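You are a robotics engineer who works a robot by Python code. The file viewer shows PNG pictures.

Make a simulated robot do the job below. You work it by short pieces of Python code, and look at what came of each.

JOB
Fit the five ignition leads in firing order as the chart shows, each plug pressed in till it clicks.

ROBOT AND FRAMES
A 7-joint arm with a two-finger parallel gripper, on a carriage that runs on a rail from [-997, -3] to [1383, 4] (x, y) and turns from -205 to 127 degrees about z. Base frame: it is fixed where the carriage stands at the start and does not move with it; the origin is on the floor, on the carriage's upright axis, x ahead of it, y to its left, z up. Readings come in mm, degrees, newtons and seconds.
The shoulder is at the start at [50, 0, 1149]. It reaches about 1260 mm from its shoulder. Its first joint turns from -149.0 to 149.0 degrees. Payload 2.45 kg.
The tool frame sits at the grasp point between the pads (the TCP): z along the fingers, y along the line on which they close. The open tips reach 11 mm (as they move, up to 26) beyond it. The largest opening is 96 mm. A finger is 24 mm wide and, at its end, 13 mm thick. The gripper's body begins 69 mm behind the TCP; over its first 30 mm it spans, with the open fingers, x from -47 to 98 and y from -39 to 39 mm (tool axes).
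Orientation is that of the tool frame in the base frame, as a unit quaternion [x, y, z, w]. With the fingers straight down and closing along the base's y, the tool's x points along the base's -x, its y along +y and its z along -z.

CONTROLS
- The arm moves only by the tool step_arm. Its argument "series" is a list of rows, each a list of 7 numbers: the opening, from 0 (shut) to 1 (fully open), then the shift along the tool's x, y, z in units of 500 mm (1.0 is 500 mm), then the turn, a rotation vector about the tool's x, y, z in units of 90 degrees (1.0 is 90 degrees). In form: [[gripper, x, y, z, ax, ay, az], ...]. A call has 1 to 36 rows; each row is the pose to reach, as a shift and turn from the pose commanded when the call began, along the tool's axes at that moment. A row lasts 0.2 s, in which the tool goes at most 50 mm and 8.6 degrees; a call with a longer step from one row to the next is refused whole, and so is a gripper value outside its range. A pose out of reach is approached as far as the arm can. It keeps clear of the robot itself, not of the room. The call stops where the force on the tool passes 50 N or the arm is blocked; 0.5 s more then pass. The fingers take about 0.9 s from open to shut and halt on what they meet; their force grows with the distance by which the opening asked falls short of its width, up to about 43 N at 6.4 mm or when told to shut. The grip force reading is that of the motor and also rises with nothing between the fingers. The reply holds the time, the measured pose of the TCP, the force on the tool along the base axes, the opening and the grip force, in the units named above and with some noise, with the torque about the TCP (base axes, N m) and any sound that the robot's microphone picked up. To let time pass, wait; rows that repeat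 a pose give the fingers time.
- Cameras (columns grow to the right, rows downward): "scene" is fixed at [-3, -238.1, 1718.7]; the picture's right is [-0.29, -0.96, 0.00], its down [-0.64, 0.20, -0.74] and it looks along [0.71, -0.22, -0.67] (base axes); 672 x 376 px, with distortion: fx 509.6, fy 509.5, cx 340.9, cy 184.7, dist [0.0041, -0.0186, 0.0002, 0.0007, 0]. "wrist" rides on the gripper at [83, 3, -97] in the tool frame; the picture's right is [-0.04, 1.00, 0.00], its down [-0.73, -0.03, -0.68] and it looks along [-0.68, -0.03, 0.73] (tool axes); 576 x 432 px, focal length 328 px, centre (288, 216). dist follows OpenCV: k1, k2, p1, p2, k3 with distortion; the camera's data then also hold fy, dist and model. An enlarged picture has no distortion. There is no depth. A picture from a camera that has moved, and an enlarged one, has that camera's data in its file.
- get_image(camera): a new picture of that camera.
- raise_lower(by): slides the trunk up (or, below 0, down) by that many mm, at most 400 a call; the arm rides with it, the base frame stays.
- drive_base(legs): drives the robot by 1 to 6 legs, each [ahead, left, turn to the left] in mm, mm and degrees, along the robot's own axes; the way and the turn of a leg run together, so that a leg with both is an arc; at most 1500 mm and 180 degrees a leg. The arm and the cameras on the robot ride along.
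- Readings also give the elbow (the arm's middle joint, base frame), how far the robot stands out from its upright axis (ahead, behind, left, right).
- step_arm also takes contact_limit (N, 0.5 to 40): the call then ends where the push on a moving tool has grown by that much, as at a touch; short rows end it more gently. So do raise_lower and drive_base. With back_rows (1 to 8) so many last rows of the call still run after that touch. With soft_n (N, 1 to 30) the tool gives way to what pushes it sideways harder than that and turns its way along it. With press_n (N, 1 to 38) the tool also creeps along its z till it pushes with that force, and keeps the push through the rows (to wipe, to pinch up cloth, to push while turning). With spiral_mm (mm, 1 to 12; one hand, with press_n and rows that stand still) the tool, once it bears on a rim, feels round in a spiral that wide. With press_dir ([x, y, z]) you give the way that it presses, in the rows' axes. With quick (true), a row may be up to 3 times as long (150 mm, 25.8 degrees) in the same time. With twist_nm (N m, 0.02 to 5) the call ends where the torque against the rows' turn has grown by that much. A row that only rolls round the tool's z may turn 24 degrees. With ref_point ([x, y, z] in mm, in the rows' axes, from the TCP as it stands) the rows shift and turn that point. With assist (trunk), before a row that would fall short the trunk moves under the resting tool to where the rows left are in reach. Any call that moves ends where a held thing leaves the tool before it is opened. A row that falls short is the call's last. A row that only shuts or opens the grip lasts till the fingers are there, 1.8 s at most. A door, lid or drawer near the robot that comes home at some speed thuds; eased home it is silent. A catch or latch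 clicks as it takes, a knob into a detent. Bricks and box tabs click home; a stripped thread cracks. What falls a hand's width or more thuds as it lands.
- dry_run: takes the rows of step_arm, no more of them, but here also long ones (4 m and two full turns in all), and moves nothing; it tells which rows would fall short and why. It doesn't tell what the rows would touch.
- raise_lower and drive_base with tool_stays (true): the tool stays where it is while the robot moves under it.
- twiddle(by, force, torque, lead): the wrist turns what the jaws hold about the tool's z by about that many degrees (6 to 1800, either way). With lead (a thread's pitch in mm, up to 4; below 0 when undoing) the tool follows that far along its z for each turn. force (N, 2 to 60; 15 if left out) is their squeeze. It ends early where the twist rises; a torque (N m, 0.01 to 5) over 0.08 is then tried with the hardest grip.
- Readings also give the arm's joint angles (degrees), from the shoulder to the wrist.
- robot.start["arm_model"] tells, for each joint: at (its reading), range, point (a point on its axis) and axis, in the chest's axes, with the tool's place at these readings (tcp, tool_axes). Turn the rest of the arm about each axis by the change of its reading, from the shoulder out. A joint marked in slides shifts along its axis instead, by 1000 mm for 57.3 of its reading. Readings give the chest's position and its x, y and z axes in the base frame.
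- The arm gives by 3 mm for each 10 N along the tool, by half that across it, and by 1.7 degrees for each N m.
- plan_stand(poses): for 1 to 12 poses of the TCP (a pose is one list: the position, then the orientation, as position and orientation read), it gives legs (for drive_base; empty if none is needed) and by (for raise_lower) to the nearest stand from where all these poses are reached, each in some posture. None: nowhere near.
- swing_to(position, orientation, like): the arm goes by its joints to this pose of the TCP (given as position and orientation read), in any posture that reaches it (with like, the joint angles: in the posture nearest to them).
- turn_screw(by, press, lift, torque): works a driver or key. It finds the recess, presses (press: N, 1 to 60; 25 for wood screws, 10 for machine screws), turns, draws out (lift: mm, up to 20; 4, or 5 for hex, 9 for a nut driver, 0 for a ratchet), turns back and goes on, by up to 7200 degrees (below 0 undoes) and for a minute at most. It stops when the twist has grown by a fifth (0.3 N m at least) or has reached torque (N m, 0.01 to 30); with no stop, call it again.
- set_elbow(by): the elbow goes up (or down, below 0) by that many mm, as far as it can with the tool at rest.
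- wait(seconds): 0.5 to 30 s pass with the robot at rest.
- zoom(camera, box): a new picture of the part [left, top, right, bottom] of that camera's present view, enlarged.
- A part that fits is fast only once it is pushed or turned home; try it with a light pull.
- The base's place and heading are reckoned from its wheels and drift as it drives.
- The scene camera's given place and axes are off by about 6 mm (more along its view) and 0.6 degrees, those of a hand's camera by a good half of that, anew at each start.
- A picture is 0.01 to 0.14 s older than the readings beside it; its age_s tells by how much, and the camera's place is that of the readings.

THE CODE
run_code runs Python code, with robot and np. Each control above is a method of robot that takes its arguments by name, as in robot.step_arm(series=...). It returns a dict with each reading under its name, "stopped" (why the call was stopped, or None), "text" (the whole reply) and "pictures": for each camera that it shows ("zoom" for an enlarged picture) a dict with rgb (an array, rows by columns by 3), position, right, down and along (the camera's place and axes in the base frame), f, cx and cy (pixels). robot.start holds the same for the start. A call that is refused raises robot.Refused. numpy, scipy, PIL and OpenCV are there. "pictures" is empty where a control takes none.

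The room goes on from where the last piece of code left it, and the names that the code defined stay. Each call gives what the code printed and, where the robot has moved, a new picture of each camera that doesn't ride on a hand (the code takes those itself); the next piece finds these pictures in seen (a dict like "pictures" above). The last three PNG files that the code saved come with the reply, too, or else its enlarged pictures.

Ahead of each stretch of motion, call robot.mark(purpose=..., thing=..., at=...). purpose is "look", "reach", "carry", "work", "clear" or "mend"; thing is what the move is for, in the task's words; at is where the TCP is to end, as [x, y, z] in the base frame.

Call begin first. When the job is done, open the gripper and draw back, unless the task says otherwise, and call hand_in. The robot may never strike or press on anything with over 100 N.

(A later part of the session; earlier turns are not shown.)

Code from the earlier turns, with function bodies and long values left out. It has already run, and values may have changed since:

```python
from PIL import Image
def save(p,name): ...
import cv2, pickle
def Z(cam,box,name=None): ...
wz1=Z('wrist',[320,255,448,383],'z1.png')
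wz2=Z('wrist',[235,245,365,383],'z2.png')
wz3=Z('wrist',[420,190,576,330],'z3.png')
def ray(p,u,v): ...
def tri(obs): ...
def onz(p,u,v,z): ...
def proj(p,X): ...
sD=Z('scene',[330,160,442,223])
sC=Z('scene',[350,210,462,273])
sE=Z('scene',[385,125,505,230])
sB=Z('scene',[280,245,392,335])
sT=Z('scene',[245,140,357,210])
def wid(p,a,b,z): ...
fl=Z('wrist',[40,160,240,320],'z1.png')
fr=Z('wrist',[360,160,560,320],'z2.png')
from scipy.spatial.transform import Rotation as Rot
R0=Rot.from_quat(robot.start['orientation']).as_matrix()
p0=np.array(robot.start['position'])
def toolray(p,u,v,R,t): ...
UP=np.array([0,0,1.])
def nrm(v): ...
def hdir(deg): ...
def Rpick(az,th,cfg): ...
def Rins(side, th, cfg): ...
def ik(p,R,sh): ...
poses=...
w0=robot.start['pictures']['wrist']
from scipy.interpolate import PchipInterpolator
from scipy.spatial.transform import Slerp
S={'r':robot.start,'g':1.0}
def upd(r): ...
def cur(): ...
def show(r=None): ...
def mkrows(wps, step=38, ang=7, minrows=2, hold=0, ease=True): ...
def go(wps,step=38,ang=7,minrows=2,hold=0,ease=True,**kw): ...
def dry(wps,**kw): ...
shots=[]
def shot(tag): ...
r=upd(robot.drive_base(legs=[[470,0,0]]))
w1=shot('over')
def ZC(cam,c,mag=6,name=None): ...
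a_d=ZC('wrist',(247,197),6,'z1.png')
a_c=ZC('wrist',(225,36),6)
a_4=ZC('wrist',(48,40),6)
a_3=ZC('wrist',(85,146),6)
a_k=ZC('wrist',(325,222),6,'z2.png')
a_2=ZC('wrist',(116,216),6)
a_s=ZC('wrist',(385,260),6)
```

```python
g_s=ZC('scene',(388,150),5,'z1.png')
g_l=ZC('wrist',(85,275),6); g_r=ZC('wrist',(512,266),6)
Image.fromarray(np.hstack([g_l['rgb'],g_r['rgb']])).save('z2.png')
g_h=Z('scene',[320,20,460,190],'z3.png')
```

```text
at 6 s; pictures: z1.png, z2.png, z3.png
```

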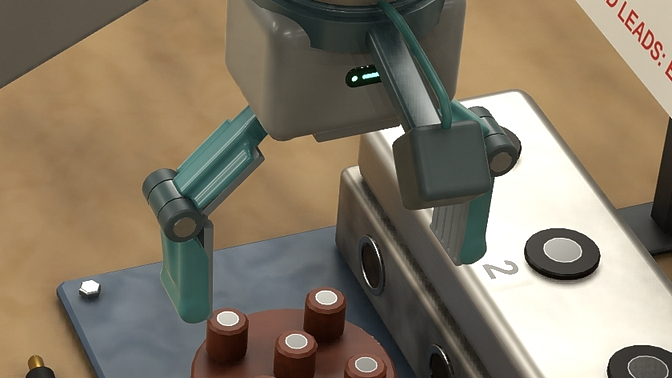

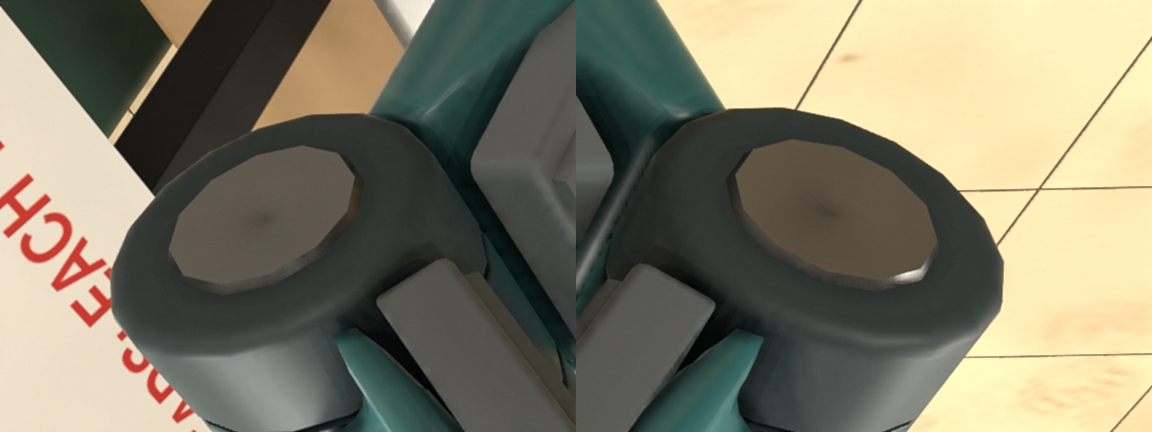

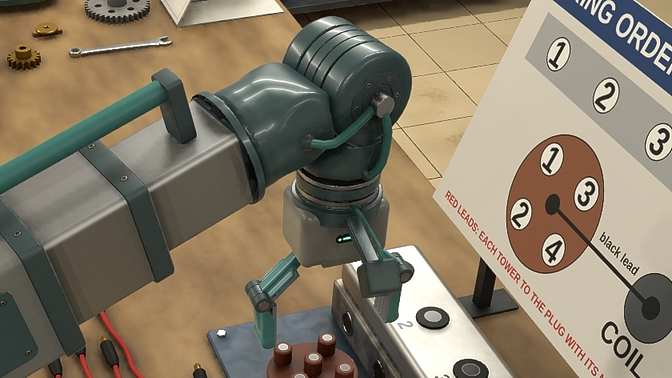

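```python
from scipy.optimize import least_squares
for p in (sD,sC,sE,sB,sT): p['cam']='scene'
for p in (wz1,wz2,wz3): p['cam']='wrist'; p['tool']=(p0,R0); p['pre']=True
# nominal wrist camera in the tool frame, from the start picture
Cw_R=R0.T@np.column_stack([w0['right'],w0['down'],w0['along']]); Cw_t=R0.T@(w0['position']-p0); print(Cw_t)
OBS=[]  # (name, pic, u, v, sigma_px)
def ob(p,sig=1.0,**pts):
    for n,(u,v) in pts.items(): OBS.append((n,p,u,v,sig))
ob(sD,cen=(299.5,123),A=(262,178),B=(384,151),C=(217,96),D=(336,70),bolt2=(51,58))
ob(sC,coil=(352,89)); ob(sE,w1=(239,56),w2=(295,133),w3=(356,220),w4=(426,318)); ob(sB,bolt1=(574,149)); ob(sT,bolt2=(538,160))
ob(wz1,cen=(231,382),A=(279,363),B=(190,364),C=(266,399),coil=(276,270),bolt1=(356,30)); ob(wz2,w4=(260,271),w3=(265,349))
ob(a_d,cen=(294,239),A=(421,123),B=(132,132),C=(442,337.5),D=(179,344)); ob(a_c,coil=(245.5,229)); ob(a_4,2,w4=(158,220)); ob(a_3,2,w3=(275,227)); ob(a_k,bolt2=(120.5,344))
ob(g_s,hR=(185,227),hL=(501,162),w2=(562,250),C=(228,318),D=(326,297),cen=(296,341),bolt2=(90,287))
ob(g_l,3,hL=(263,218)); ob(g_r,3,hR=(251,211))
CAL=dict(s=np.zeros(6),w=np.zeros(6),b=np.zeros(3))
def campose(p,cal=None):
    cal=cal or CAL
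    Rc=np.column_stack([p['right'],p['down'],p['along']]); o=np.array(p['position'],float)
    if p['cam']=='scene':
        e=cal['s']; return o+Rc@e[:3], Rc@Rot.from_rotvec(np.radians(e[3:])).as_matrix()
    e=cal['w']; o=o+Rc@e[:3]; Rc=Rc@Rot.from_rotvec(np.radians(e[3:])).as_matrix()
    if p.get('pre'):
        b=cal['b']; Q=Rot.from_euler('z',b[2],degrees=True).as_matrix(); o=Q@o+[b[0],b[1],0]; Rc=Q@Rc
    return o,Rc
def cproj(p,X,cal=None):
    o,Rc=campose(p,cal); r=(np.array(X,float)-o)@Rc
    return np.stack([p['cx']+p['f']*r[...,0]/r[...,2],p['cy']+p['f']*r[...,1]/r[...,2]],-1)
def cray(p,u,v):
    o,Rc=campose(p); d=Rc@[(u-p['cx'])/p['f'],(v-p['cy'])/p['f'],1]; return o,d/np.linalg.norm(d)
def conz(p,u,v,z): o,d=cray(p,u,v); return o+d*(z-o[2])/d[2]
def ctri(obs):
    A=np.zeros((3,3));b=np.zeros(3);rs=[]
    for p,u,v in obs:
        o,d=cray(p,u,v);M=np.eye(3)-np.outer(d,d);A+=M;b+=M@o;rs.append((o,M))
    x=np.linalg.solve(A,b); return x,[round(float(np.linalg.norm(M@(x-o))),1) for o,M in rs]
PT=dict(cen=[804,-578,950],A=[779,-554,950],B=[779,-603,950],C=[828,-554,950],D=[828,-603,950],coil=[645,-582,964],w1=[913,-721,954],w2=[825,-721,954],w3=[736,-721,954],w4=[645,-721,954],bolt1=[589,-531,867],bolt2=[955,-531,867])
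HG=np.array([12,59.5,-41.])
def bundle(verbose=True):
    global HG
    names=list(PT); 
    def unpack(x): return dict(s=x[:6],w=x[6:12],b=x[12:15]),x[15:18],{n:x[18+3*i:21+3*i] for i,n in enumerate(names)}
    def res(x,det=False):
        cal,h,pt=unpack(x); r=[]
        for n,p,u,v,sig in OBS:
            if n in('hL','hR'):
                t,R=p['tool']; X=t+R@(h*[1,1 if n=='hR' else -1,1])
            else: X=pt[n]
            r+=list((cproj(p,X,cal)-[u,v])/sig)
        if det: return np.array(r).reshape(-1,2)
        r+=list(cal['s']/[4,4,7,.4,.4,.4])+list(cal['w']/[2.5,2.5,4,.25,.25,.25])+list(cal['b']/[4,3,.3])
        r+=[(pt[n][2]-pt['cen'][2])/.1 for n in 'ABCD']+[(pt[n][2]-pt['w3'][2])/.1 for n in('w1','w2','w4')]+[(pt['bolt1'][2]-pt['bolt2'][2])/.1]
        r+=list((pt['A']+pt['D']-2*pt['cen'])/.2)+list((pt['B']+pt['C']-2*pt['cen'])/.2)+list((pt['w1']+pt['w3']-2*pt['w2'])/.3)+list((pt['w2']+pt['w4']-2*pt['w3'])/.3)
        r+=list((h-[13,59,-42])/[2,3,4])
        return np.array(r)
    x0=np.r_[CAL['s'],CAL['w'],CAL['b'],HG,np.concatenate([PT[n] for n in names])].astype(float)
    o=least_squares(res,x0,loss='soft_l1',f_scale=2)
    cal,HG,pt=unpack(o.x); CAL.update(cal); PT.update(pt)
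    sd=np.sqrt(np.diag(np.linalg.inv(o.J.T@o.J))); _,hs,ps=unpack(sd)
    e=res(o.x,True)
    if verbose:
        print('cal',CAL,'hinge',HG,'sd',sd[:18]); 
        for n in names: print(n,PT[n],ps[n])
        print('rms',np.sqrt((e**2).mean()),[(ob_[0],ob_[1]['cam'],ee.round(1).tolist()) for ob_,ee in zip(OBS,e) if np.abs(ee).max()>1.8])
bundle()
```

```text
[ 84.3   2.4 -97. ]
Traceback (most recent call last):
  File "code13", line 65, in <module>
    bundle()
    ~~~~~~^^
  File "code13", line 59, in bundle
    sd=np.sqrt(np.diag(np.linalg.inv(o.J.T@o.J))); _,hs,ps=unpack(sd)
                                     ^^^
AttributeError: J
at 6 s; pictures: none, as the robot has not moved
```

```python
def bundle(verbose=True):
    global HG
    names=list(PT); 
    def unpack(x): return dict(s=x[:6],w=x[6:12],b=x[12:15]),x[15:18],{n:x[18+3*i:21+3*i] for i,n in enumerate(names)}
    def res(x,det=False):
        cal,h,pt=unpack(x); r=[]
        for n,p,u,v,sig in OBS:
            if n in('hL','hR'):
                t,R=p['tool']; X=t+R@(h*[1,1 if n=='hR' else -1,1])
            else: X=pt[n]
            r+=list((cproj(p,X,cal)-[u,v])/sig)
        if det: return np.array(r).reshape(-1,2)
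        r+=list(cal['s']/[4,4,7,.4,.4,.4])+list(cal['w']/[2.5,2.5,4,.25,.25,.25])+list(cal['b']/[4,3,.3])
        r+=[(pt[n][2]-pt['cen'][2])/.1 for n in 'ABCD']+[(pt[n][2]-pt['w3'][2])/.1 for n in('w1','w2','w4')]+[(pt['bolt1'][2]-pt['bolt2'][2])/.1]
        r+=list((pt['A']+pt['D']-2*pt['cen'])/.2)+list((pt['B']+pt['C']-2*pt['cen'])/.2)+list((pt['w1']+pt['w3']-2*pt['w2'])/.3)+list((pt['w2']+pt['w4']-2*pt['w3'])/.3)
        r+=list((h-[13,59,-42])/[2,3,4])
        return np.array(r)
    x0=np.r_[CAL['s'],CAL['w'],CAL['b'],HG,np.concatenate([PT[n] for n in names])].astype(float)
    o=least_squares(res,x0,loss='soft_l1',f_scale=2)
    cal,HG,pt=unpack(o.x); CAL.update(cal); PT.update(pt)
    sd=np.sqrt(np.diag(np.linalg.inv(o.jac.T@o.jac))); _,hs,ps=unpack(sd)
    e=res(o.x,True)
    if verbose:
        print('cal',CAL,'hinge',HG,'sd',sd[:18]); 
        for n in names: print(n,PT[n],ps[n])
        print('rms',np.sqrt((e**2).mean()),[(ob_[0],ob_[1]['cam'],ee.round(1).tolist()) for ob_,ee in zip(OBS,e) if np.abs(ee).max()>1.8])
bundle()
print(S['r']['orientation'], a_d['position'], a_d['right'], a_d['down'],a_d['along'])
print('K tip',ctri([(sT,478,239),(a_k,288,216)]),'back',ctri([(sT,500,314),(a_k,322,46)]))
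print('L4 tip',ctri([(sT,213,45),(a_s,185,406)]),'back',ctri([(sT,247,106),(a_s,192,300)]))
print('L3 tip',ctri([(sT,250,171),(a_s,246,190)]),'back',ctri([(sT,281,241),(a_s,272,53)]))
print('L2 tip',ctri([(sT,174,147),(a_s,343,255)]),'back',ctri([(sT,199,215),(a_s,379,128)]))
```

```text
cal {'s': array([ 2.54, -4.99, -1.57, -0.3 ,  0.6 ,  0.35]), 'w': array([-0.98, -1.09, -1.61,  0.31, -0.18, -0.02]), 'b': array([0.41, 0.45, 0.11])} hinge [ 12.63  60.48 -39.02] sd [2.62 2.53 5.43 0.12 0.15 0.11 0.43 1.84 2.31 0.1  0.18 0.08 2.63 1.83 0.13 1.69 0.47 2.49]
cen [ 789.06 -587.54  956.08] [2.18 0.74 3.26]
A [ 764.79 -563.45  956.08] [2.08 0.63 3.26]
B [ 764.95 -611.86  956.08] [2.09 0.8  3.26]
C [ 813.2  -563.24  956.08] [2.28 0.74 3.26]
D [ 813.31 -611.64  956.09] [2.29 0.89 3.26]
coil [ 630.71 -588.16  971.04] [1.75 0.47 3.08]
w1 [ 891.32 -725.96  963.47] [2.84 1.55 3.18]
w2 [ 804.   -726.31  963.47] [2.38 1.38 3.18]
w3 [ 716.65 -726.65  963.47] [2.03 1.29 3.17]
w4 [ 629.26 -726.98  963.47] [1.84 1.27 3.17]
bolt1 [ 575.36 -538.44  876.66] [1.87 0.68 3.52]
bolt2 [ 941.76 -537.26  876.66] [2.97 1.19 3.52]
rms 0.3580326897457282 []
[-0.002, 1.0, 0.0, -0.001] [ 572.8 -536.1 1220. ] [0.03 1.   0.  ] [ 0.73 -0.03  0.68] [ 0.68 -0.02 -0.73]
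K tip (array([ 901.93, -495.7 ,  872.13]), [0.2, 0.2]) back (array([ 848.1 , -490.26,  874.38]), [0.3, 0.3])
L4 tip (array([1080.31, -410.55,  871.83]), [0.1, 0.1]) back (array([1026.59, -415.65,  873.13]), [0.0, 0.0])
L3 tip (array([ 981.61, -406.56,  870.88]), [0.0, 0.0]) back (array([ 926.78, -408.61,  872.95]), [0.0, 0.0])
L2 tip (array([1009.12, -375.73,  871.64]), [0.2, 0.2]) back (array([ 955.57, -376.45,  873.07]), [0.0, 0.0])
at 6 s; pictures: none, as the robot has not moved
```

```python
def campose(p,cal=None):
    cal=cal or CAL
    Rc=np.column_stack([p['right'],p['down'],p['along']]); o=np.array(p['position'],float)
    e=cal['s'] if p['cam']=='scene' else cal['w']
    o=o+Rc@e[:3]; Rc=Rc@Rot.from_rotvec(np.radians(e[3:])).as_matrix()
    if p.get('pre') or p['cam']=='scene':
        b=cal['b']; Q=Rot.from_euler('z',b[2],degrees=True).as_matrix(); c=np.array([470,0,0.]); o=Q@(o-c)+c+[b[0],b[1],0]; Rc=Q@Rc
    return o,Rc
robot.mark(purpose='reach',thing='black lead, its far plug',at=[865,-492,895])
wp=[([775,-505,1015],Rpick(-4,78,'U'),28/96)]
dry(wp)
go(wp,hold=1)
w2=shot('half'); save(w2,'w.png')
```

```text
every row is in reach
t: 8.3 | position: [773.6, -504.7, 1015.7] | orientation: [0.032, 0.994, -0.003, 0.102] | force: [0.3, -0.3, 0.3] | moment: [-0.01, -0.02, 0.02] | width: 27.6 | finger_force: 0.0 | joint angles: [67.6, 92.5, 2.5, 2.5, 10.6, -87.3, -63.6] | stopped: None
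   > joints allow a turn about the tool's z of: [230.0, -100.0]
at 8 s; pictures: scene, w.png
```

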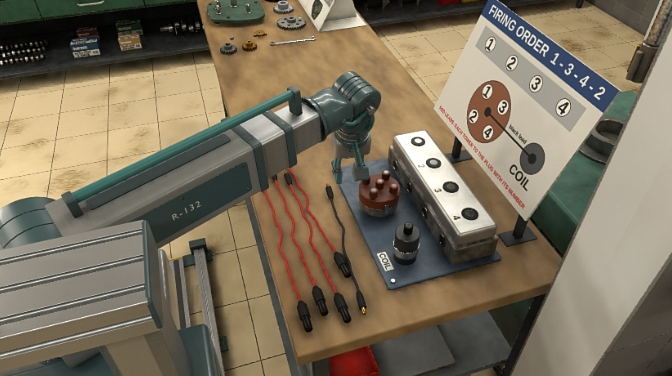

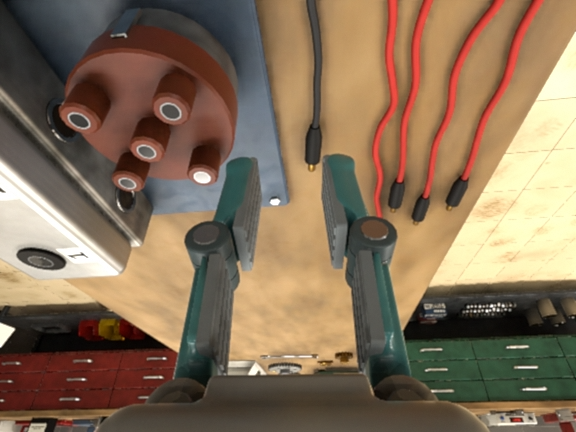

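```python
b_d=Z('wrist',[55,85,227,214]); b_d['cam']='wrist'; b_d['tool']=cur()
b_k=ZC('wrist',(298,172),5); b_1=ZC('wrist',(48,258),6); b_s=ZC('wrist',(428,200),6)
Image.fromarray(np.vstack([np.hstack([b_d['rgb'],b_k['rgb']]),np.hstack([b_1['rgb'],b_s['rgb']])])).save('z1.png')
b_l=ZC('wrist',(222,215),3.5); b_r=ZC('wrist',(360,215),3.5)
Image.fromarray(np.hstack([b_l['rgb'],b_r['rgb']])).save('z2.png')
b_g=ZC('scene',(352,165),6,'z3.png')
```

```text
at 8 s; pictures: z1.png, z2.png, z3.png
```

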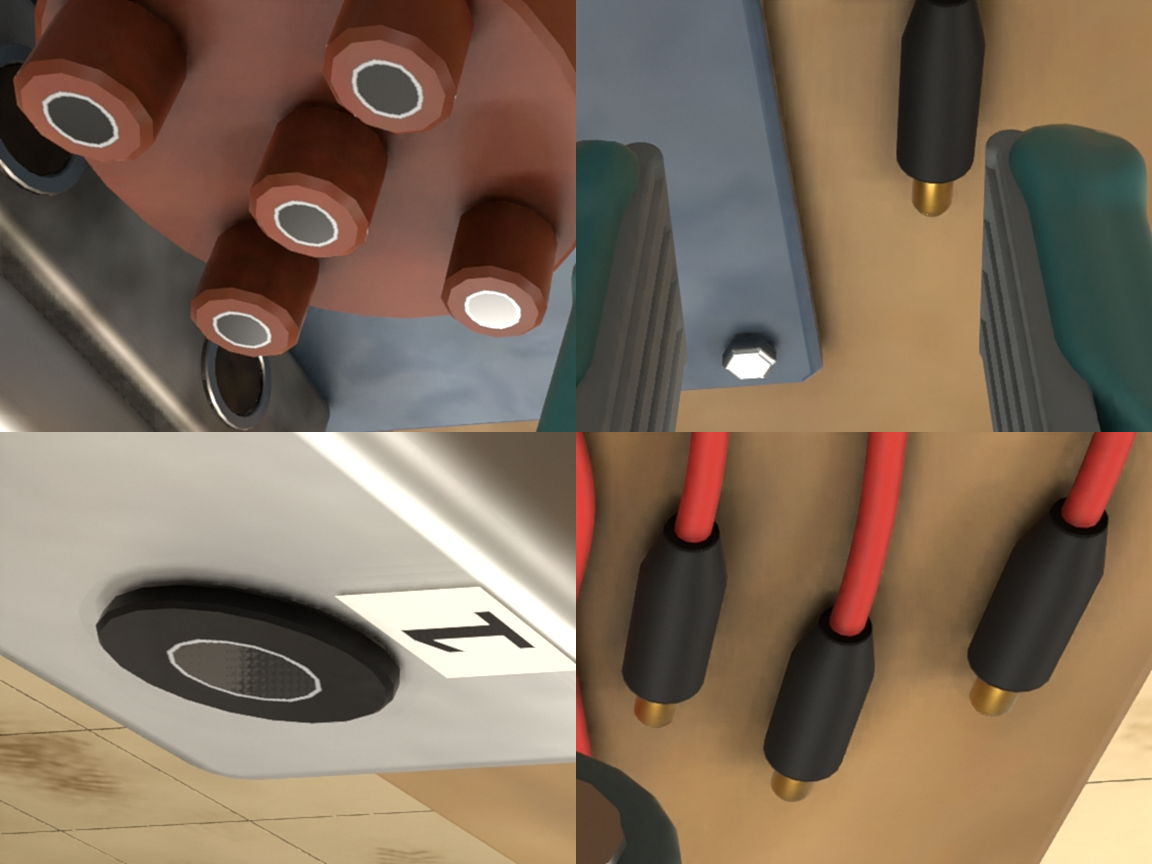

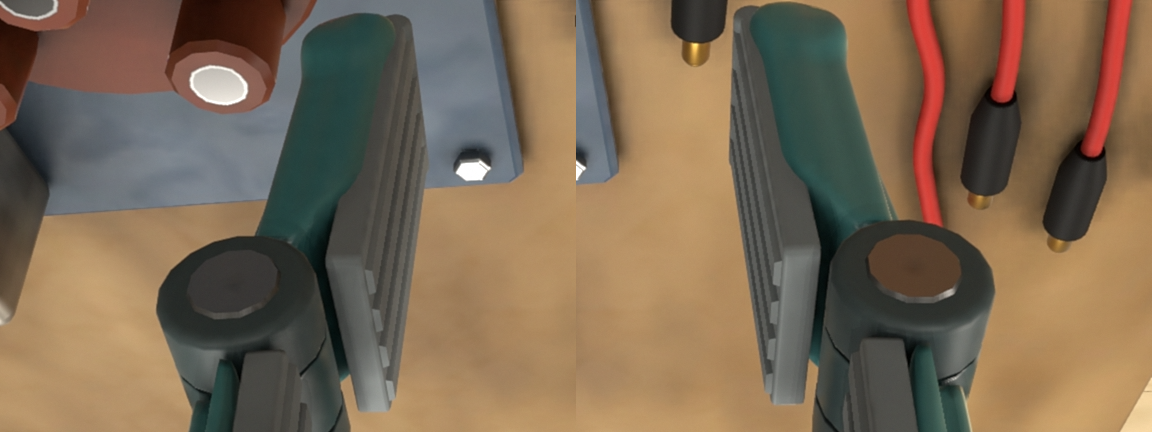

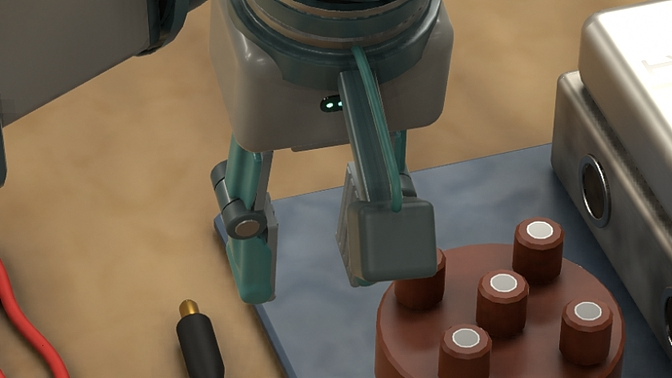

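```python
ob(b_d,cen=(306.5,223.5),A=(386.5,89),B=(80.5,119),C=(493,309.5),D=(242,329.5)); ob(b_k,bolt2=(173,364)); ob(b_1,2,w1=(245,238))
ob(b_l,2,kL=(232,283)); ob(b_r,2,kR=(338,265)); ob(b_g,1.5,kR=(246,229))
ob(sT,2,tK=(478,239),t3=(250,171),t2=(174,147),t1=(118,193)); ob(a_k,2,tK=(288,214)); ob(a_s,2,t3=(246,189),t2=(343,254)); ob(b_k,3,tK=(355,204)); ob(b_s,3,t3=(77,284),t2=(214,358),t1=(414,273))
PT.update(tK=np.array([902,-495,872.]),t3=np.array([981,-406,871.]),t2=np.array([1009,-375,871.]),t1=np.array([983,-344,871.]))
HG=np.r_[HG[:3],-26.]
def bundle(verbose=True):
    global HG
    names=list(PT)
    keys=sorted({tuple(o[1]['tool'][0]) for o in OBS if 'tool' in o[1]}); n0=19+3*len(names)
    def unpack(x): return dict(s=x[:6],w=x[6:12],b=x[12:15]),x[15:19],{n:x[19+3*i:22+3*i] for i,n in enumerate(names)},{k:x[n0+6*i:n0+6*i+6] for i,k in enumerate(keys)}
    def res(x,det=False):
        cal,h,pt,dn=unpack(x); r=[]
        for n,p,u,v,sig in OBS:
            if n in('hL','hR','kL','kR'):
                t,R=p['tool']; hh=h[:3] if n[0]=='h' else np.array([h[0],h[1]-34.15,h[3]])
                X=t+R@(hh*[1,1 if n[1]=='R' else -1,1])
                if p['cam']=='scene':
                    e=dn[tuple(t)]; X=t+e[:3]+Rot.from_rotvec(np.radians(e[3:])).apply(X-t)
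            else:
                X=pt[n]
                if p['cam']=='wrist':
                    t=p['tool'][0]; e=dn[tuple(t)]; X=t+Rot.from_rotvec(-np.radians(e[3:])).apply(X-t-e[:3])
            r+=list((cproj(p,X,cal)-[u,v])/sig)
        if det: return np.array(r).reshape(-1,2)
        r+=list(cal['s']/[4,4,7,.4,.4,.4])+list(cal['w']/[2.5,2.5,4,.25,.25,.25])+list(cal['b']/[10,4,.4])
        r+=[(pt[n][2]-pt['cen'][2])/.1 for n in 'ABCD']+[(pt[n][2]-pt['w3'][2])/.1 for n in('w1','w2','w4')]+[(pt['bolt1'][2]-pt['bolt2'][2])/.1]
        r+=list((pt['A']+pt['D']-2*pt['cen'])/.2)+list((pt['B']+pt['C']-2*pt['cen'])/.2)+list((pt['w1']+pt['w3']-2*pt['w2'])/.3)+list((pt['w2']+pt['w4']-2*pt['w3'])/.3)
        r+=list((h-[13,59,-42,-27])/[2,3,4,4])
        for k in keys: r+=list(dn[k]/[.3,.3,.3,.07,.07,.07])
        return np.array(r)
    x0=np.r_[CAL['s'],CAL['w'],CAL['b'],HG,np.concatenate([PT[n] for n in names]),np.zeros(6*len(keys))].astype(float)
    o=least_squares(res,x0,loss='soft_l1',f_scale=2,max_nfev=30)
    cal,HG,pt,dn=unpack(o.x); CAL.update(cal); PT.update(pt)
    sd=np.sqrt(np.diag(np.linalg.inv(o.jac.T@o.jac))); _,hs,ps,_=unpack(sd)
    e=res(o.x,True)
    if verbose:
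        print('cal',CAL,'hinge',HG,'sd',sd[:19]); print('pose fixes',list(dn.values()))
        for n in names: print(n,PT[n],ps[n])
        print('rms',np.sqrt((e**2).mean()),[(ob_[0],ob_[1]['cam'],ee.round(1).tolist()) for ob_,ee in zip(OBS,e) if np.abs(ee).max()>1.8])
bundle()
def ctool(p,u,v,y):
    t,R=p['tool']; o,d=cray(p,u,v); o=R.T@(o-t); d=R.T@d; return o+d*(y-o[1])/d[1]
for p in (fl,fr): p['cam']='wrist'; p['tool']=(p0,R0)
bb=CAL['b']
for p,y,pts in ((fl,-48,[(368,63),(408,177),(318,399),(252,288)]),(fr,48,[(163,38),(132,160),(224,382),(284,265)]),(b_l,-13.8,[(410,20),(428,160),(389,408),(363,254)]),(b_r,13.8,[(158,12),(153,150),(199,402),(212,252)])):
    print(y,[ctool(p,u,v,y).round(1).tolist() for u,v in pts])
```

```text
cal {'s': array([ 5.18, -4.35, -4.87, -0.2 ,  0.5 ,  0.39]), 'w': array([-1.26,  0.18, -3.18,  0.22, -0.1 , -0.05]), 'b': array([1.08, 0.4 , 0.06])} hinge [ 12.7   60.39 -41.21 -28.01] sd [2.6  2.31 2.93 0.11 0.15 0.13 0.31 1.59 1.68 0.09 0.13 0.08 2.44 1.42 0.15 1.52 0.23 1.72 1.75]
pose fixes [array([ 0.  ,  0.03, -0.14,  0.  ,  0.08,  0.01]), array([ 0.19, -0.  ,  0.16, -0.02, -0.05,  0.03]), array([-0.19,  0.  , -0.03, -0.03, -0.01, -0.03])]
cen [ 790.71 -587.52  957.64] [1.57 0.51 2.  ]
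A [ 766.26 -563.42  957.65] [1.56 0.43 2.  ]
B [ 766.46 -611.97  957.64] [1.55 0.57 2.  ]
C [ 814.98 -563.08  957.63] [1.6 0.5 2. ]
D [ 815.13 -611.66  957.64] [1.59 0.62 2.  ]
coil [ 631.49 -588.31  972.86] [1.63 0.43 2.01]
w1 [ 893.01 -726.05  965.19] [1.89 1.19 2.01]
w2 [ 805.5 -726.5  965.2] [1.73 0.96 2.02]
w3 [ 717.93 -726.95  965.19] [1.65 0.83 2.01]
w4 [ 630.31 -727.37  965.18] [1.66 0.8  2.02]
bolt1 [ 576.17 -538.48  878.34] [1.84 0.66 2.29]
bolt2 [ 943.92 -536.75  878.34] [2.11 0.76 2.29]
tK [ 903.06 -495.2   874.31] [3.13 0.74 3.36]
t3 [ 983.09 -405.72  873.13] [2.89 1.05 2.77]
t2 [1010.68 -374.75  873.97] [2.85 1.17 2.66]
t1 [ 986.02 -342.86  873.61] [2.65 1.24 2.58]
rms 0.44072973865294596 [('kR', 'scene', [2.8, -0.2])]
-48 [[11.9, -48.0, 2.1], [-10.8, -48.0, 1.9], [-7.0, -48.0, -40.7], [14.5, -48.0, -40.7]]
48 [[7.9, 48.0, 8.5], [-16.5, 48.0, 8.0], [-13.8, 48.0, -36.3], [10.1, 48.0, -36.9]]
-13.8 [[8.9, -13.8, 19.9], [-14.1, -13.8, 20.9], [-4.6, -13.8, -29.0], [15.7, -13.8, -28.1]]
13.8 [[11.1, 13.8, 16.5], [-9.8, 13.8, 16.4], [2.8, 13.8, -35.0], [21.5, 13.8, -34.8]]
at 8 s; pictures: none, as the robot has not moved
```

```python
np.set_printoptions(precision=4,suppress=True,linewidth=160)
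for i in range(4):
    w=robot.get_image(camera='wrist'); p=w['pictures']['wrist']; print(list(w.keys()) if i==0 else '',w.get('position'),w.get('orientation'),p['position'],p['along'],p['right'])
for p in (wz1,a_d,b_d):
    t,R=p['tool']; print(R.T@(p['position']-t), R.T@p['along'], R.T@p['right'])
print(S['r']['text'])
am=robot.start['arm_model']
def fk(r):
    q=np.array(r['joint angles'])-am['at']; T=np.eye(4)
    for i in range(7):
        ax=np.array(am['axis'][i]);pt=np.array(am['point'][i]);M=np.eye(4)
        if am['slides'][i]: M[:3,3]=ax*q[i]*1000/57.3
        else: M[:3,:3]=Rot.from_rotvec(ax*np.radians(q[i])).as_matrix(); M[:3,3]=pt-M[:3,:3]@pt
        T=T@M
    x=T[:3,:3]@am['tcp']+T[:3,3]; return np.array(r['chest position'])+np.array(r['chest axes']).T@x
print(fk(S['r']),S['r']['position'])
np.set_printoptions(precision=2,suppress=True,linewidth=160)
```

```text
['stopped', 'text', 'taken', 'pictures'] None None [ 673.4 -494.5 1093.9] [ 0.8101 -0.0783 -0.581 ] [0.1026 0.9947 0.0089]
 None None [ 673.4 -494.5 1093.9] [ 0.8101 -0.0783 -0.581 ] [0.1026 0.9947 0.0089]
 None None [ 673.4 -494.5 1093.9] [ 0.8101 -0.0783 -0.581 ] [0.1026 0.9947 0.0089]
 None None [ 673.4 -494.5 1093.9] [ 0.8101 -0.0783 -0.581 ] [0.1026 0.9947 0.0089]
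[ 84.3   2.4 -97. ] [-0.6798 -0.0289  0.7328] [-0.0412  0.9992  0.0012]
[ 84.98     3.6396 -96.8302] [-0.6791 -0.0258  0.7336] [-0.0383  0.9993 -0.0003]
[ 82.6711   3.784  -97.0077] [-0.6785 -0.0264  0.7341] [-0.0394  0.9992 -0.0004]
t: 8.3
position: [773.6, -504.7, 1015.7]
orientation: [0.032, 0.994, -0.003, 0.102]
force: [0.3, -0.3, 0.3]
moment: [-0.01, -0.02, 0.02]
width: 27.6
finger_force: 0.0
joint angles: [67.6, 92.5, 2.5, 2.5, 10.6, -87.3, -63.6]
elbow: [689.4, -407.9, 1219.8]
joints allow a turn about the tool's z of: [230.0, -100.0]
trunk travel left (down, up): [-708.0, 2.0]
robot x, y, heading: [469.0, 2.6, 0.3]
stands out: [1124.0, 1677.0, 286.0, 554.0]
chest position: [467.8, 1.1, 1203.0]
chest axes: [[1.0, 0.0055, 0.0], [-0.0055, 1.0, 0.0], [0.0, 0.0, 1.0]]
[ 773.1687 -505.5838 1014.8715] [773.6, -504.7, 1015.7]
at 8 s; pictures: none, as the robot has not moved
```

```python
def camR(p):
    M=np.column_stack([p['right'],p['down'],p['along']]); U,_,Vt=np.linalg.svd(M); return U@Vt
Cw_R=Rot.from_matrix([p['tool'][1].T@camR(p) for p in (wz1,a_d,b_d)]).mean().as_matrix(); Cw_t=np.array([83.3,3.2,-97.])
def tool_of(p):
    R=camR(p)@Cw_R.T; return np.array(p['position'])-R@Cw_t,R
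T0,T1,T2=tool_of(wz1),tool_of(a_d),tool_of(b_d)
for p in (wz1,wz2,wz3,fl,fr): p['tool']=T0
for p in (a_d,a_c,a_4,a_3,a_k,a_2,a_s,g_s,g_l,g_r): p['tool']=T1
for p in (b_d,b_k,b_1,b_s,b_l,b_r,b_g): p['tool']=T2
def cur():
    return tool_of(robot.get_image(camera='wrist')['pictures']['wrist'])
bundle()
for p,y,pts in ((fl,-48,[(368,63),(408,177),(318,399),(252,288)]),(fr,48,[(163,38),(132,160),(224,382),(284,265)]),(b_l,-13.8,[(410,20),(428,160),(389,408),(363,254)]),(b_r,13.8,[(158,12),(153,150),(199,402),(212,252)])):
    print(y,[ctool(p,u,v,y).round(1).tolist() for u,v in pts])
print(T2[0])
```

```text
cal {'s': array([  2.02,  -4.06, -10.89,  -0.19,   0.54,   0.36]), 'w': array([-0.58, -1.48, -4.89,  0.2 , -0.13, -0.04]), 'b': array([-1.53, -0.14,  0.01])} hinge [ 12.33  61.31 -40.71 -25.06] sd [2.45 2.31 3.05 0.1  0.15 0.13 0.31 1.64 1.73 0.09 0.13 0.08 2.37 1.43 0.15 1.58 0.22 1.76 1.78]
pose fixes [array([-0.  ,  0.01, -0.12,  0.  ,  0.06,  0.01]), array([ 0.05,  0.01,  0.2 , -0.01, -0.03,  0.01]), array([-0.05, -0.01, -0.1 , -0.02, -0.01, -0.02])]
cen [ 789.23 -587.17  956.57] [1.61 0.51 2.05]
A [ 764.66 -562.94  956.58] [1.61 0.43 2.05]
B [ 764.84 -611.74  956.57] [1.6  0.56 2.05]
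C [ 813.65 -562.62  956.56] [1.64 0.49 2.05]
D [ 813.78 -611.45  956.57] [1.64 0.61 2.05]
coil [ 629.34 -587.9   971.6 ] [1.68 0.43 2.06]
w1 [ 892.51 -726.98  963.91] [1.92 1.19 2.06]
w2 [ 804.4  -727.24  963.92] [1.77 0.96 2.07]
w3 [ 716.24 -727.51  963.91] [1.69 0.83 2.06]
w4 [ 628.03 -727.78  963.91] [1.71 0.8  2.06]
bolt1 [ 573.41 -537.64  876.66] [1.9  0.65 2.33]
bolt2 [ 943.54 -536.26  876.66] [2.13 0.75 2.33]
tK [ 902.59 -494.44  872.44] [3.16 0.74 3.4 ]
t3 [ 983.16 -404.43  871.26] [2.92 1.06 2.81]
t2 [1010.91 -373.28  872.13] [2.88 1.18 2.7 ]
t1 [ 986.06 -341.11  871.82] [2.68 1.26 2.62]
rms 0.3500189044481611 []
-48 [[10.6, -48.0, 5.6], [-12.8, -48.0, 5.4], [-8.9, -48.0, -38.7], [13.3, -48.0, -38.7]]
48 [[12.2, 48.0, 4.4], [-11.2, 48.0, 3.8], [-8.7, 48.0, -38.7], [14.3, 48.0, -39.3]]
-13.8 [[11.7, -13.8, 19.8], [-11.3, -13.8, 20.6], [-2.0, -13.8, -29.0], [18.3, -13.8, -28.0]]
13.8 [[14.1, 13.8, 16.1], [-6.9, 13.8, 16.1], [6.2, 13.8, -35.6], [24.8, 13.8, -35.5]]
[ 774.19 -504.07 1015.75]
at 8 s; pictures: none, as the robot has not moved
```

```python
from scipy.spatial import ConvexHull
from scipy.ndimage import map_coordinates, gaussian_filter
def rings(X,a,prof,n=40):
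    a=nrm(a); e1=nrm(np.cross(a,[0.3,0.8,0.52])); e2=np.cross(a,e1); ph=np.linspace(0,2*np.pi,n,endpoint=False)
    return np.concatenate([X+a*s+r*(np.outer(np.cos(ph),e1)+np.outer(np.sin(ph),e2)) for s,r in prof])
# profiles: s along the plug from its shoulder toward the tip
def bodyprof(sh): Rb,Lb,Lt,rt=sh[:4]; return [(0,Rb-.6),(-.6,Rb),(-Lb,Rb),(-Lb-Lt,rt)]
def noseprof(sh):
    rn,Ln,c=sh[4:7]; return [(0,rn)]+[(Ln-c+c*np.sin(t),rn-c+c*np.cos(t)) for t in np.radians([0,22,45,68,90])]
def hull(p,X,a,prof):
    q=cproj(p,rings(X,a,prof)); h=ConvexHull(q); return q[h.vertices]
def sdist(poly,pts):
    e=np.roll(poly,-1,0)-poly; L=np.linalg.norm(e,axis=1); ok=L>1e-6; n=np.stack([e[ok,1],-e[ok,0]],1)/L[ok,None]
    return (pts@n.T-(poly[ok]*n).sum(1)).max(1)
def samples(poly,ds=4):
    c=np.vstack([poly,poly[:1]]); s=np.r_[0,np.cumsum(np.linalg.norm(np.diff(c,axis=0),axis=1))]
    f=lambda u:np.stack([np.interp(u%s[-1],s,c[:,0]),np.interp(u%s[-1],s,c[:,1])],1)
    u=np.arange(0,s[-1],ds); t=f(u+1.5)-f(u-1.5); t/=np.linalg.norm(t,axis=1)[:,None]
    return f(u),np.stack([t[:,1],-t[:,0]],1)
def edges(p,polys,W,use):
    if 'lum' not in p: p['lum']=gaussian_filter(np.log(p['rgb'].astype(float).mean(2)+25),1.0)
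    out=[]
    for i in use:
        q,n=samples(polys[i]); keep=(sdist(polys[1-i],q)>3)&(q[:,0]>W)&(q[:,1]>W)&(q[:,0]<p['rgb'].shape[1]-W)&(q[:,1]<p['rgb'].shape[0]-W)
        if 'mask' in p: keep&=p['mask'](q)
        q,n=q[keep],n[keep]; k=np.arange(-W,W+.1,.5)
        if len(q)==0: out.append(q); continue
        xy=q[:,None]+k[None,:,None]*n[:,None]; v=map_coordinates(p['lum'],[xy[...,1]-.5,xy[...,0]-.5],order=1)
        g=np.gradient(v,.5,axis=1); j=g.argmax(1); gm=g.max(1); good=(gm>.05)&(j>0)&(j<len(k)-1)
        out.append(xy[np.arange(len(q)),j][good])
    return out
def adir(az,el): return np.array([np.cos(np.radians(az))*np.cos(np.radians(el)),np.sin(np.radians(az))*np.cos(np.radians(el)),np.sin(np.radians(el))])
def fitplug(pics,X,a,sh,use=(0,),free=(),Ws=(14,8,5,4),prior=None,name=None):
    sh=np.array(sh,float); a0=nrm(a); e1=nrm(np.cross(a0,[0.3,0.8,0.52])); e2=np.cross(a0,e1); free=list(free)
    x=np.r_[X,0,0,sh[free]].astype(float)
    def un(x):
        s=sh.copy(); s[free]=x[5:]; return x[:3],nrm(a0+(x[3]*e1+x[4]*e2)/57.3),s
    def polys(p,x): X,a,s=un(x); return [hull(p,X,a,bodyprof(s)),hull(p,X,a,noseprof(s))]
    for W in Ws:
        E=[edges(p,polys(p,x),W,use) for p in pics]
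        def res(x):
            r=[]
            for p,e in zip(pics,E):
                pl=polys(p,x)
                for i,pts in zip(use,e):
                    if len(pts): r+=list(sdist(pl[i],pts))
            if prior: r+=list(prior(*un(x)[:2]))
            return np.array(r)
        o=least_squares(res,x,loss='cauchy',f_scale=1.0,diff_step=None,x_scale=1.0); x=o.x
    X,a,s=un(x)
    print('fit',X,'az %.1f el %.1f'%(np.degrees(np.arctan2(a[1],a[0])),np.degrees(np.arcsin(a[2]))),s if free else '','med res %.2f'%np.median(np.abs(o.fun)),len(o.fun))
    if name: overlay(pics,X,a,s,name)
    return X,a,s
def overlay(pics,X,a,s,name,extra=None,half=170):
    ims=[]
    for p in pics:
        im=p['rgb'].copy()
        for pr in (bodyprof(s),noseprof(s)):
            for q in samples(hull(p,X,a,pr),7)[0]: cv2.circle(im,(int(q[0]),int(q[1])),1,(0,255,0),-1)
        for Y in (extra or []):
            q=cproj(p,Y); cv2.drawMarker(im,(int(q[0]),int(q[1])),(255,0,255),cv2.MARKER_CROSS,10,1)
        c=cproj(p,X-a*8).astype(int); im=cv2.copyMakeBorder(im,600,600,600,600,cv2.BORDER_CONSTANT)
        c=np.clip(c,-300,900)
        ims.append(im[600+c[1]-half:600+c[1]+half,600+c[0]-half:600+c[0]+half])
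    Image.fromarray(np.hstack(ims)).save(name)
SM=np.array([7.5,30,12,4.8,3.7,14,3.7]); BT=np.array([10.5,26,14,5.5,7.8,30,2])
XK,aK,SM=fitplug([sT,a_k,b_k],[890.5,-493.3,873],adir(-6,0),SM,free=(0,1,2,3),name='z1.png')
for n,X,az,pics in (('L3',[971,-404.7,872],2,[sT,a_s,b_s]),('L2',[999,-373.5,872],1,[sT,a_s,b_s]),('L1',[974,-341,872],1,[sT,b_s])):
    fitplug(pics,X,adir(az,0),SM,free=(0,1,2,3),name='z2.png' if n=='L2' else None)
```

```text
fit [ 891.39 -493.14  871.03] az -5.5 el -0.3 [ 7.39 28.49 12.41  4.25  3.7  14.    3.7 ] med res 0.48 216
fit [ 969.23 -404.75  871.93] az 1.9 el 0.3 [ 7.37 28.46 12.4   4.13  3.7  14.    3.7 ] med res 0.49 201
fit [ 998.04 -373.36  871.99] az 1.0 el 0.3 [ 7.4  28.23 11.84  4.39  3.7  14.    3.7 ] med res 0.38 190
fit [ 972.88 -341.26  871.87] az 0.3 el 0.1 [ 7.38 28.63 11.97  4.29  3.7  14.    3.7 ] med res 0.09 142
at 8 s; pictures: z1.png, z2.png
```

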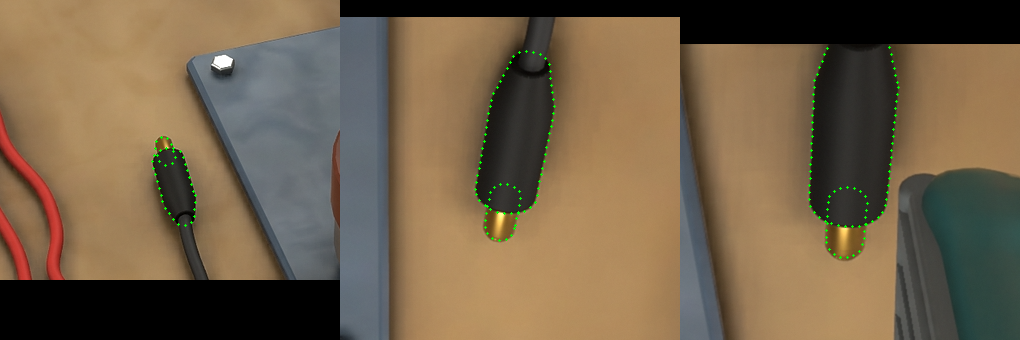

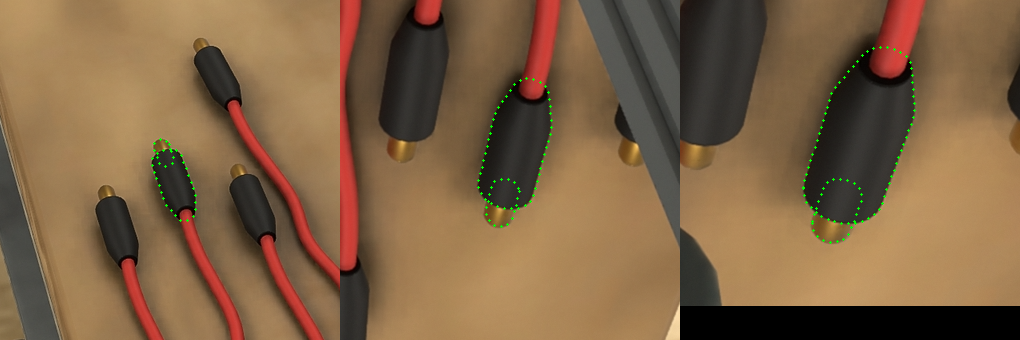

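```python
SM=np.array([7.4,28.5,12.2,4.3,3.8,14,3.7])
TAB=864.2
def pickpose(X,az,th,cfg,back,zt=24.,clr=1.0):
    R=Rpick(az,th,cfg); c,s=np.cos(np.radians(th)),np.sin(np.radians(th))
    p=np.array(X,float)-hdir(az)*(back+12*s+zt*c); p[2]=TAB+clr+12*c+zt*s
    return p,R
pg,Rg=pickpose(XK,-5.5,60,'U',4.0); print(pg)
robot.mark(purpose='reach',thing='black lead, its far plug',at=pg.tolist())
wp=[(pg+[-12,1,45],Rpick(-5.5,63,'U'),28/96),(pg+[0,0,9],Rg,28/96)]
dry(wp); go(wp,step=30,hold=1)
w3=shot('preK'); save(w3,'w.png'); c_k=ZC('wrist',(290,150),3,'z1.png'); c_s=ZC('scene',(335,190),6,'z2.png'); print(cur()[0])
```

```text
[ 865.12 -490.61  891.98]
every row is in reach
t: 10.6 | position: [865.2, -491.0, 900.9] | orientation: [0.048, 0.964, -0.014, 0.262] | force: [0.9, 0.1, -1.0] | moment: [0.04, 0.01, -0.04] | width: 27.6 | finger_force: 0.0 | joint angles: [64.1, 77.9, 2.6, 2.6, 28.6, -63.7, -67.8] | stopped: None
   > joints allow a turn about the tool's z of: [240.0, -100.0]
[ 866.51 -490.67  900.78]
at 11 s; pictures: scene, w.png, z1.png, z2.png
```

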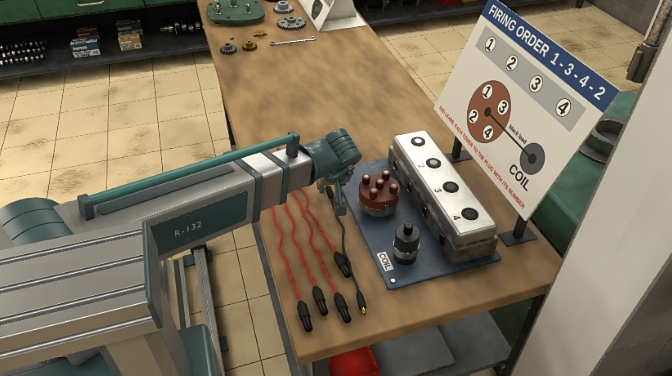

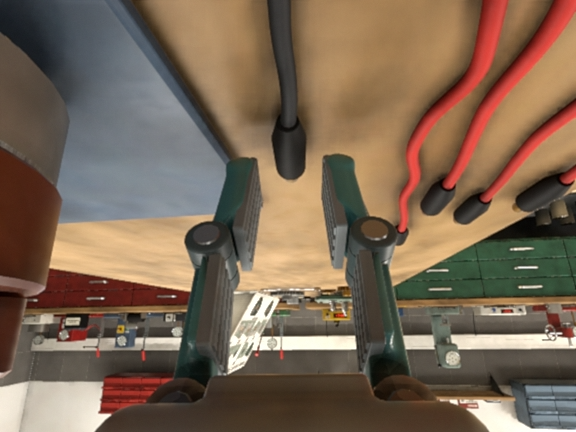

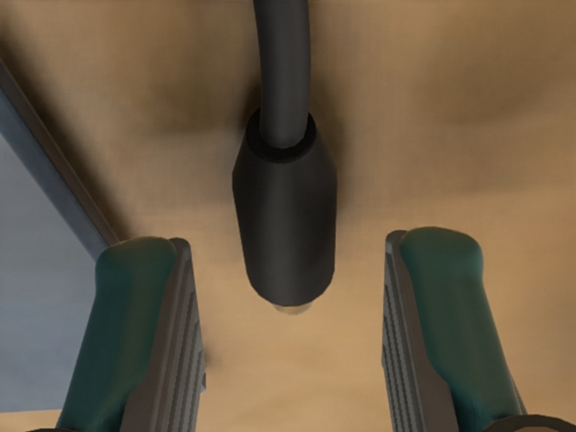

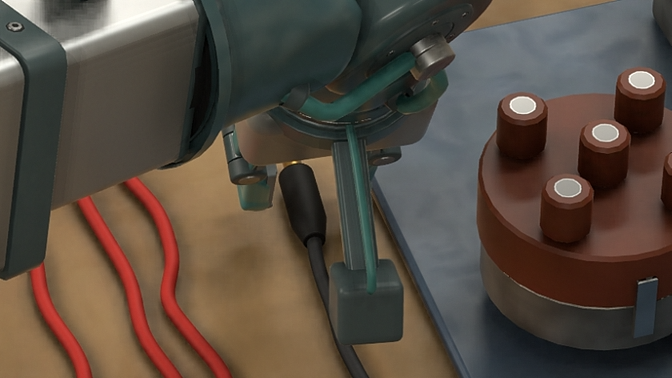

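```python
X2,a2,_=fitplug([c_k,sT],XK,aK,SM,name='z1.png',Ws=(20,10,5,4))
t,R=cur(); print('in tool',R.T@(X2-t),R.T@a2)
print('pad corner',ctool(c_k,183,243,-13.8),ctool(c_k,390,236,13.8))
c_b=ZC('wrist',(465,200),3)
for X,az in (([969.2,-404.7,871.9],2),([998,-373.4,872],1)): fitplug([c_b,sT],X,adir(az,0),SM)
```

```text
fit [ 890.46 -493.    870.54] az -5.6 el -0.3  med res 0.08 135
in tool [-5.55  0.08 38.24] [-0.86  0.    0.51]
pad corner [ 15.41 -13.8   13.81] [17.49 13.8  10.56]
fit [ 968.68 -404.69  870.72] az 2.3 el -0.6  med res 0.46 99
fit [ 997.71 -373.24  870.75] az 1.4 el -0.2  med res 0.47 98
at 11 s; pictures: z1.png
```

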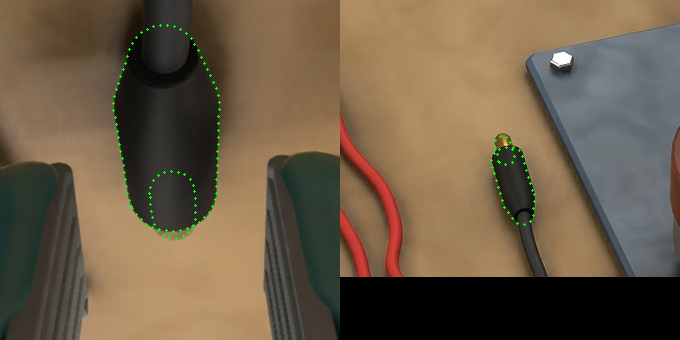

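```python
XK,aK=X2,a2; TAB=863.2
def rowsto(ps,R,g,base=None):
    t0,R0_=base or cur(); rv=Rot.from_matrix(R0_.T@R).as_rotvec()/(np.pi/2)
    return [[float(g),*map(float,R0_.T@(np.array(p)-t0)/500),*map(float,rv)] for p in ps]
pg,Rg=pickpose(XK,-5.5,60,'U',4.0); t,R=cur(); print(pg,t)
zs=[897,894,892.5,891,889.5,888,886.5,885,883.5]
ps=[[pg[0],pg[1],z] for z in zs]+[[pg[0],pg[1],zs[-1]+1.5]]
r=upd(robot.step_arm(series=rowsto(ps,Rg,28/96),contact_limit=3,back_rows=1)); show(r); print(cur()[0])
c_k2=ZC('wrist',(290,170),3,'z1.png')
```

```text
[ 864.19 -490.47  890.98] [ 866.51 -490.67  900.78]
t: 13.3 | position: [864.0, -490.6, 889.2] | orientation: [0.048, 0.964, -0.014, 0.262] | force: [-0.7, -0.3, 0.8] | moment: [0.01, -0.03, 0.02] | width: 27.6 | finger_force: 0.0 | joint angles: [64.2, 76.7, 2.6, 2.6, 28.9, -62.7, -68.6] | stopped: None
   > joints allow a turn about the tool's z of: [240.0, -100.0]
   > a touch in row 8; it went on from row 10
[ 863.84 -491.69  890.93]
at 13 s; pictures: scene, z1.png
```

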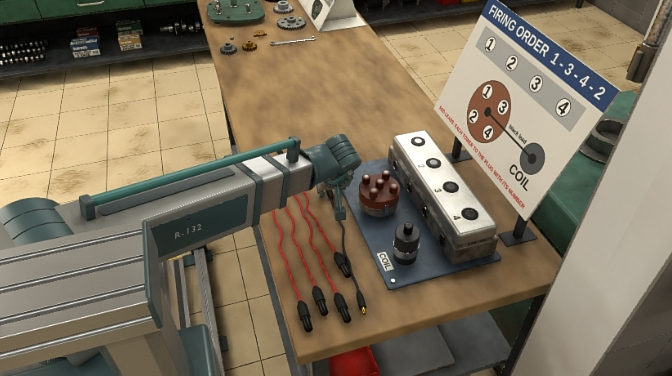

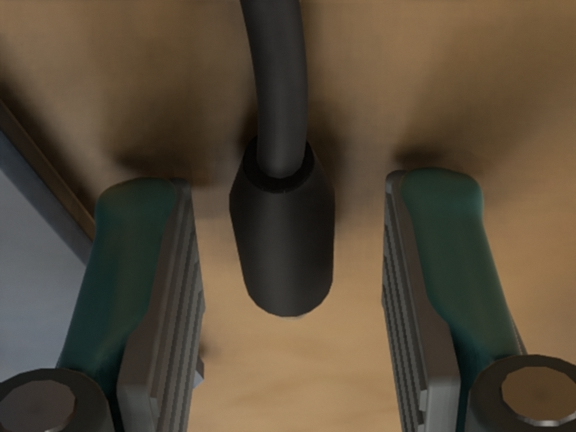

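```python
def lenprior(Xref,aref,s=0.3):
    return lambda X,a:[(X-Xref)@aref/s]
X3,a3,_=fitplug([c_k2],XK,aK,SM,name='z1.png',Ws=(20,10,5,4),prior=lenprior(XK,aK))
t,R=cur(); print(t,'in tool',R.T@(X3-t),R.T@a3); print(fk(S['r']))
X3,a3,_=fitplug([c_k2],XK,aK,SM,Ws=(20,10,5,4))
X3,a3,_=fitplug([c_k],XK,aK,SM,Ws=(20,10,5,4))
```

```text
fit [ 890.32 -494.93  872.12] az -5.6 el 0.2  med res 0.05 90
[ 863.84 -491.69  890.93] in tool [-13.53  -0.54  29.71] [-0.86  0.    0.5 ]
[ 862.81 -490.93  889.44]
fit [ 890.4  -494.94  872.1 ] az -5.6 el 0.2  med res 0.03 89
fit [ 890.76 -493.01  870.39] az -5.5 el -0.1  med res 0.07 95
at 13 s; pictures: z1.png
```

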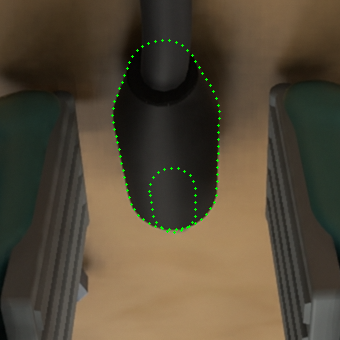

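```python
def cur():
    t,R=tool_of(robot.get_image(camera='wrist')['pictures']['wrist']); r=S['r']
    R2=Rot.from_quat(r['orientation']).as_matrix()
    return 0.4*t+0.6*np.array(r['position']), Rot.from_matrix([R,R2]).mean().as_matrix()
def grip(g,n=1,**kw):
    r=upd(robot.step_arm(series=[[g,0,0,0,0,0,0]]*n,**kw)); S['g']=g; show(r); return r
def inhand(p,Xt,at,sh,**kw):
    t,R=tool_of(p); X,a,_=fitplug([p],t+R@Xt,R@at,sh,**kw); Xt,at=R.T@(X-t),R.T@a
    print('in tool',Xt,at,'theta %.1f lateral %.1f'%(np.degrees(np.arctan2(at[0],at[2])),np.degrees(np.arcsin(at[1])))); return Xt,at
robot.mark(purpose='reach',thing='black lead, its far plug',at=[864,-490.5,889.3])
grip(0.0)
h=ZC('wrist',(290,170),3,'z1.png')
Xt,at=inhand(h,np.array([-13.5,0,29.7]),np.array([-.866,0,.5]),SM,name='z2.png',Ws=(8,5,4))
```

```text
t: 14.2 | position: [864.0, -490.6, 889.3] | orientation: [0.048, 0.964, -0.014, 0.262] | force: [0.5, -0.7, 0.1] | moment: [-0.02, -0.02, -0.01] | width: 14.0 | finger_force: 42.9 | joint angles: [64.2, 76.7, 2.6, 2.6, 28.9, -62.7, -68.6] | stopped: None
   > mean force: [0.04, -0.21, -0.01]
   > joints allow a turn about the tool's z of: [240.0, -100.0]
fit [ 892.81 -494.21  871.28] az -5.0 el 1.2  med res 0.56 65
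in tool [-15.11   0.46  31.75] [-0.87  0.01  0.49] theta -60.9 lateral 0.8
at 14 s; pictures: scene, z1.png, z2.png
```

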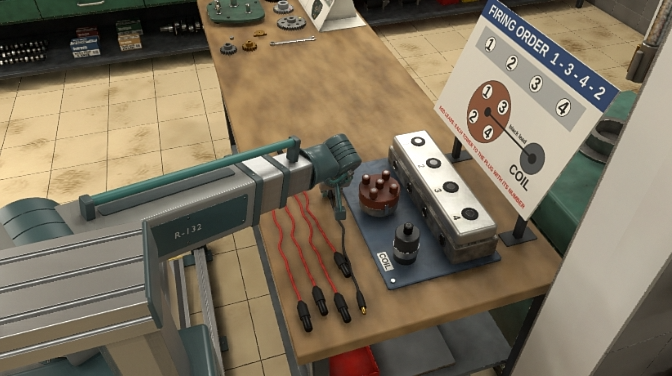

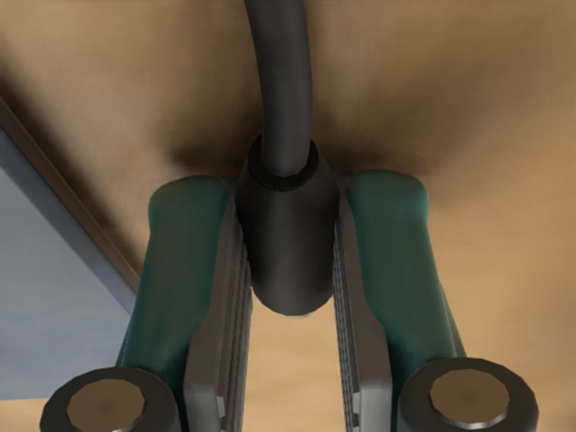

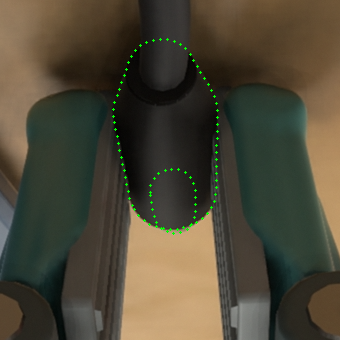

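```python
Xt=np.array([-13.5,0.1,29.7]); at=np.array([-.866,0,.5])
def blend(Ra,Rb,f): return Slerp([0,1],Rot.from_matrix([Ra,Rb]))(f).as_matrix()
def held(P,R,g=0.0): return (np.array(P,float)-R@Xt,R,g)
Rf=Rins(20,60,'U'); t,R=cur(); P0=t+R@Xt
wp=[held(P0+[-2,0,40],blend(R,Rf,.12)),held([862,-518,972],blend(R,Rf,.55)),held(PT['cen']+[12,8,27],blend(R,Rf,.92)),held(PT['cen']+[0,0,22],Rf)]
dry(wp)
robot.mark(purpose='carry',thing='black lead, plug for the centre tower',at=wp[-1][0].tolist())
go(wp,step=28,ang=6.5,hold=1)
w4=shot('overcen'); save(w4,'w.png'); d_w=ZC('wrist',(290,170),3,'z1.png'); d_s=ZC('scene',(380,172),6,'z2.png')
```

```text
every row is in reach
t: 18.1 | position: [806.8, -579.5, 1005.1] | orientation: [-0.15, 0.852, -0.086, -0.494] | force: [0.8, -0.3, -0.3] | moment: [-0.02, -0.03, 0.02] | width: 14.0 | finger_force: 43.3 | joint angles: [48.4, 82.6, 6.9, 6.9, -56.4, -104.9, -72.3] | stopped: None
   > joints allow a turn about the tool's z of: [240.0, -100.0]
at 18 s; pictures: scene, w.png, z1.png, z2.png
```

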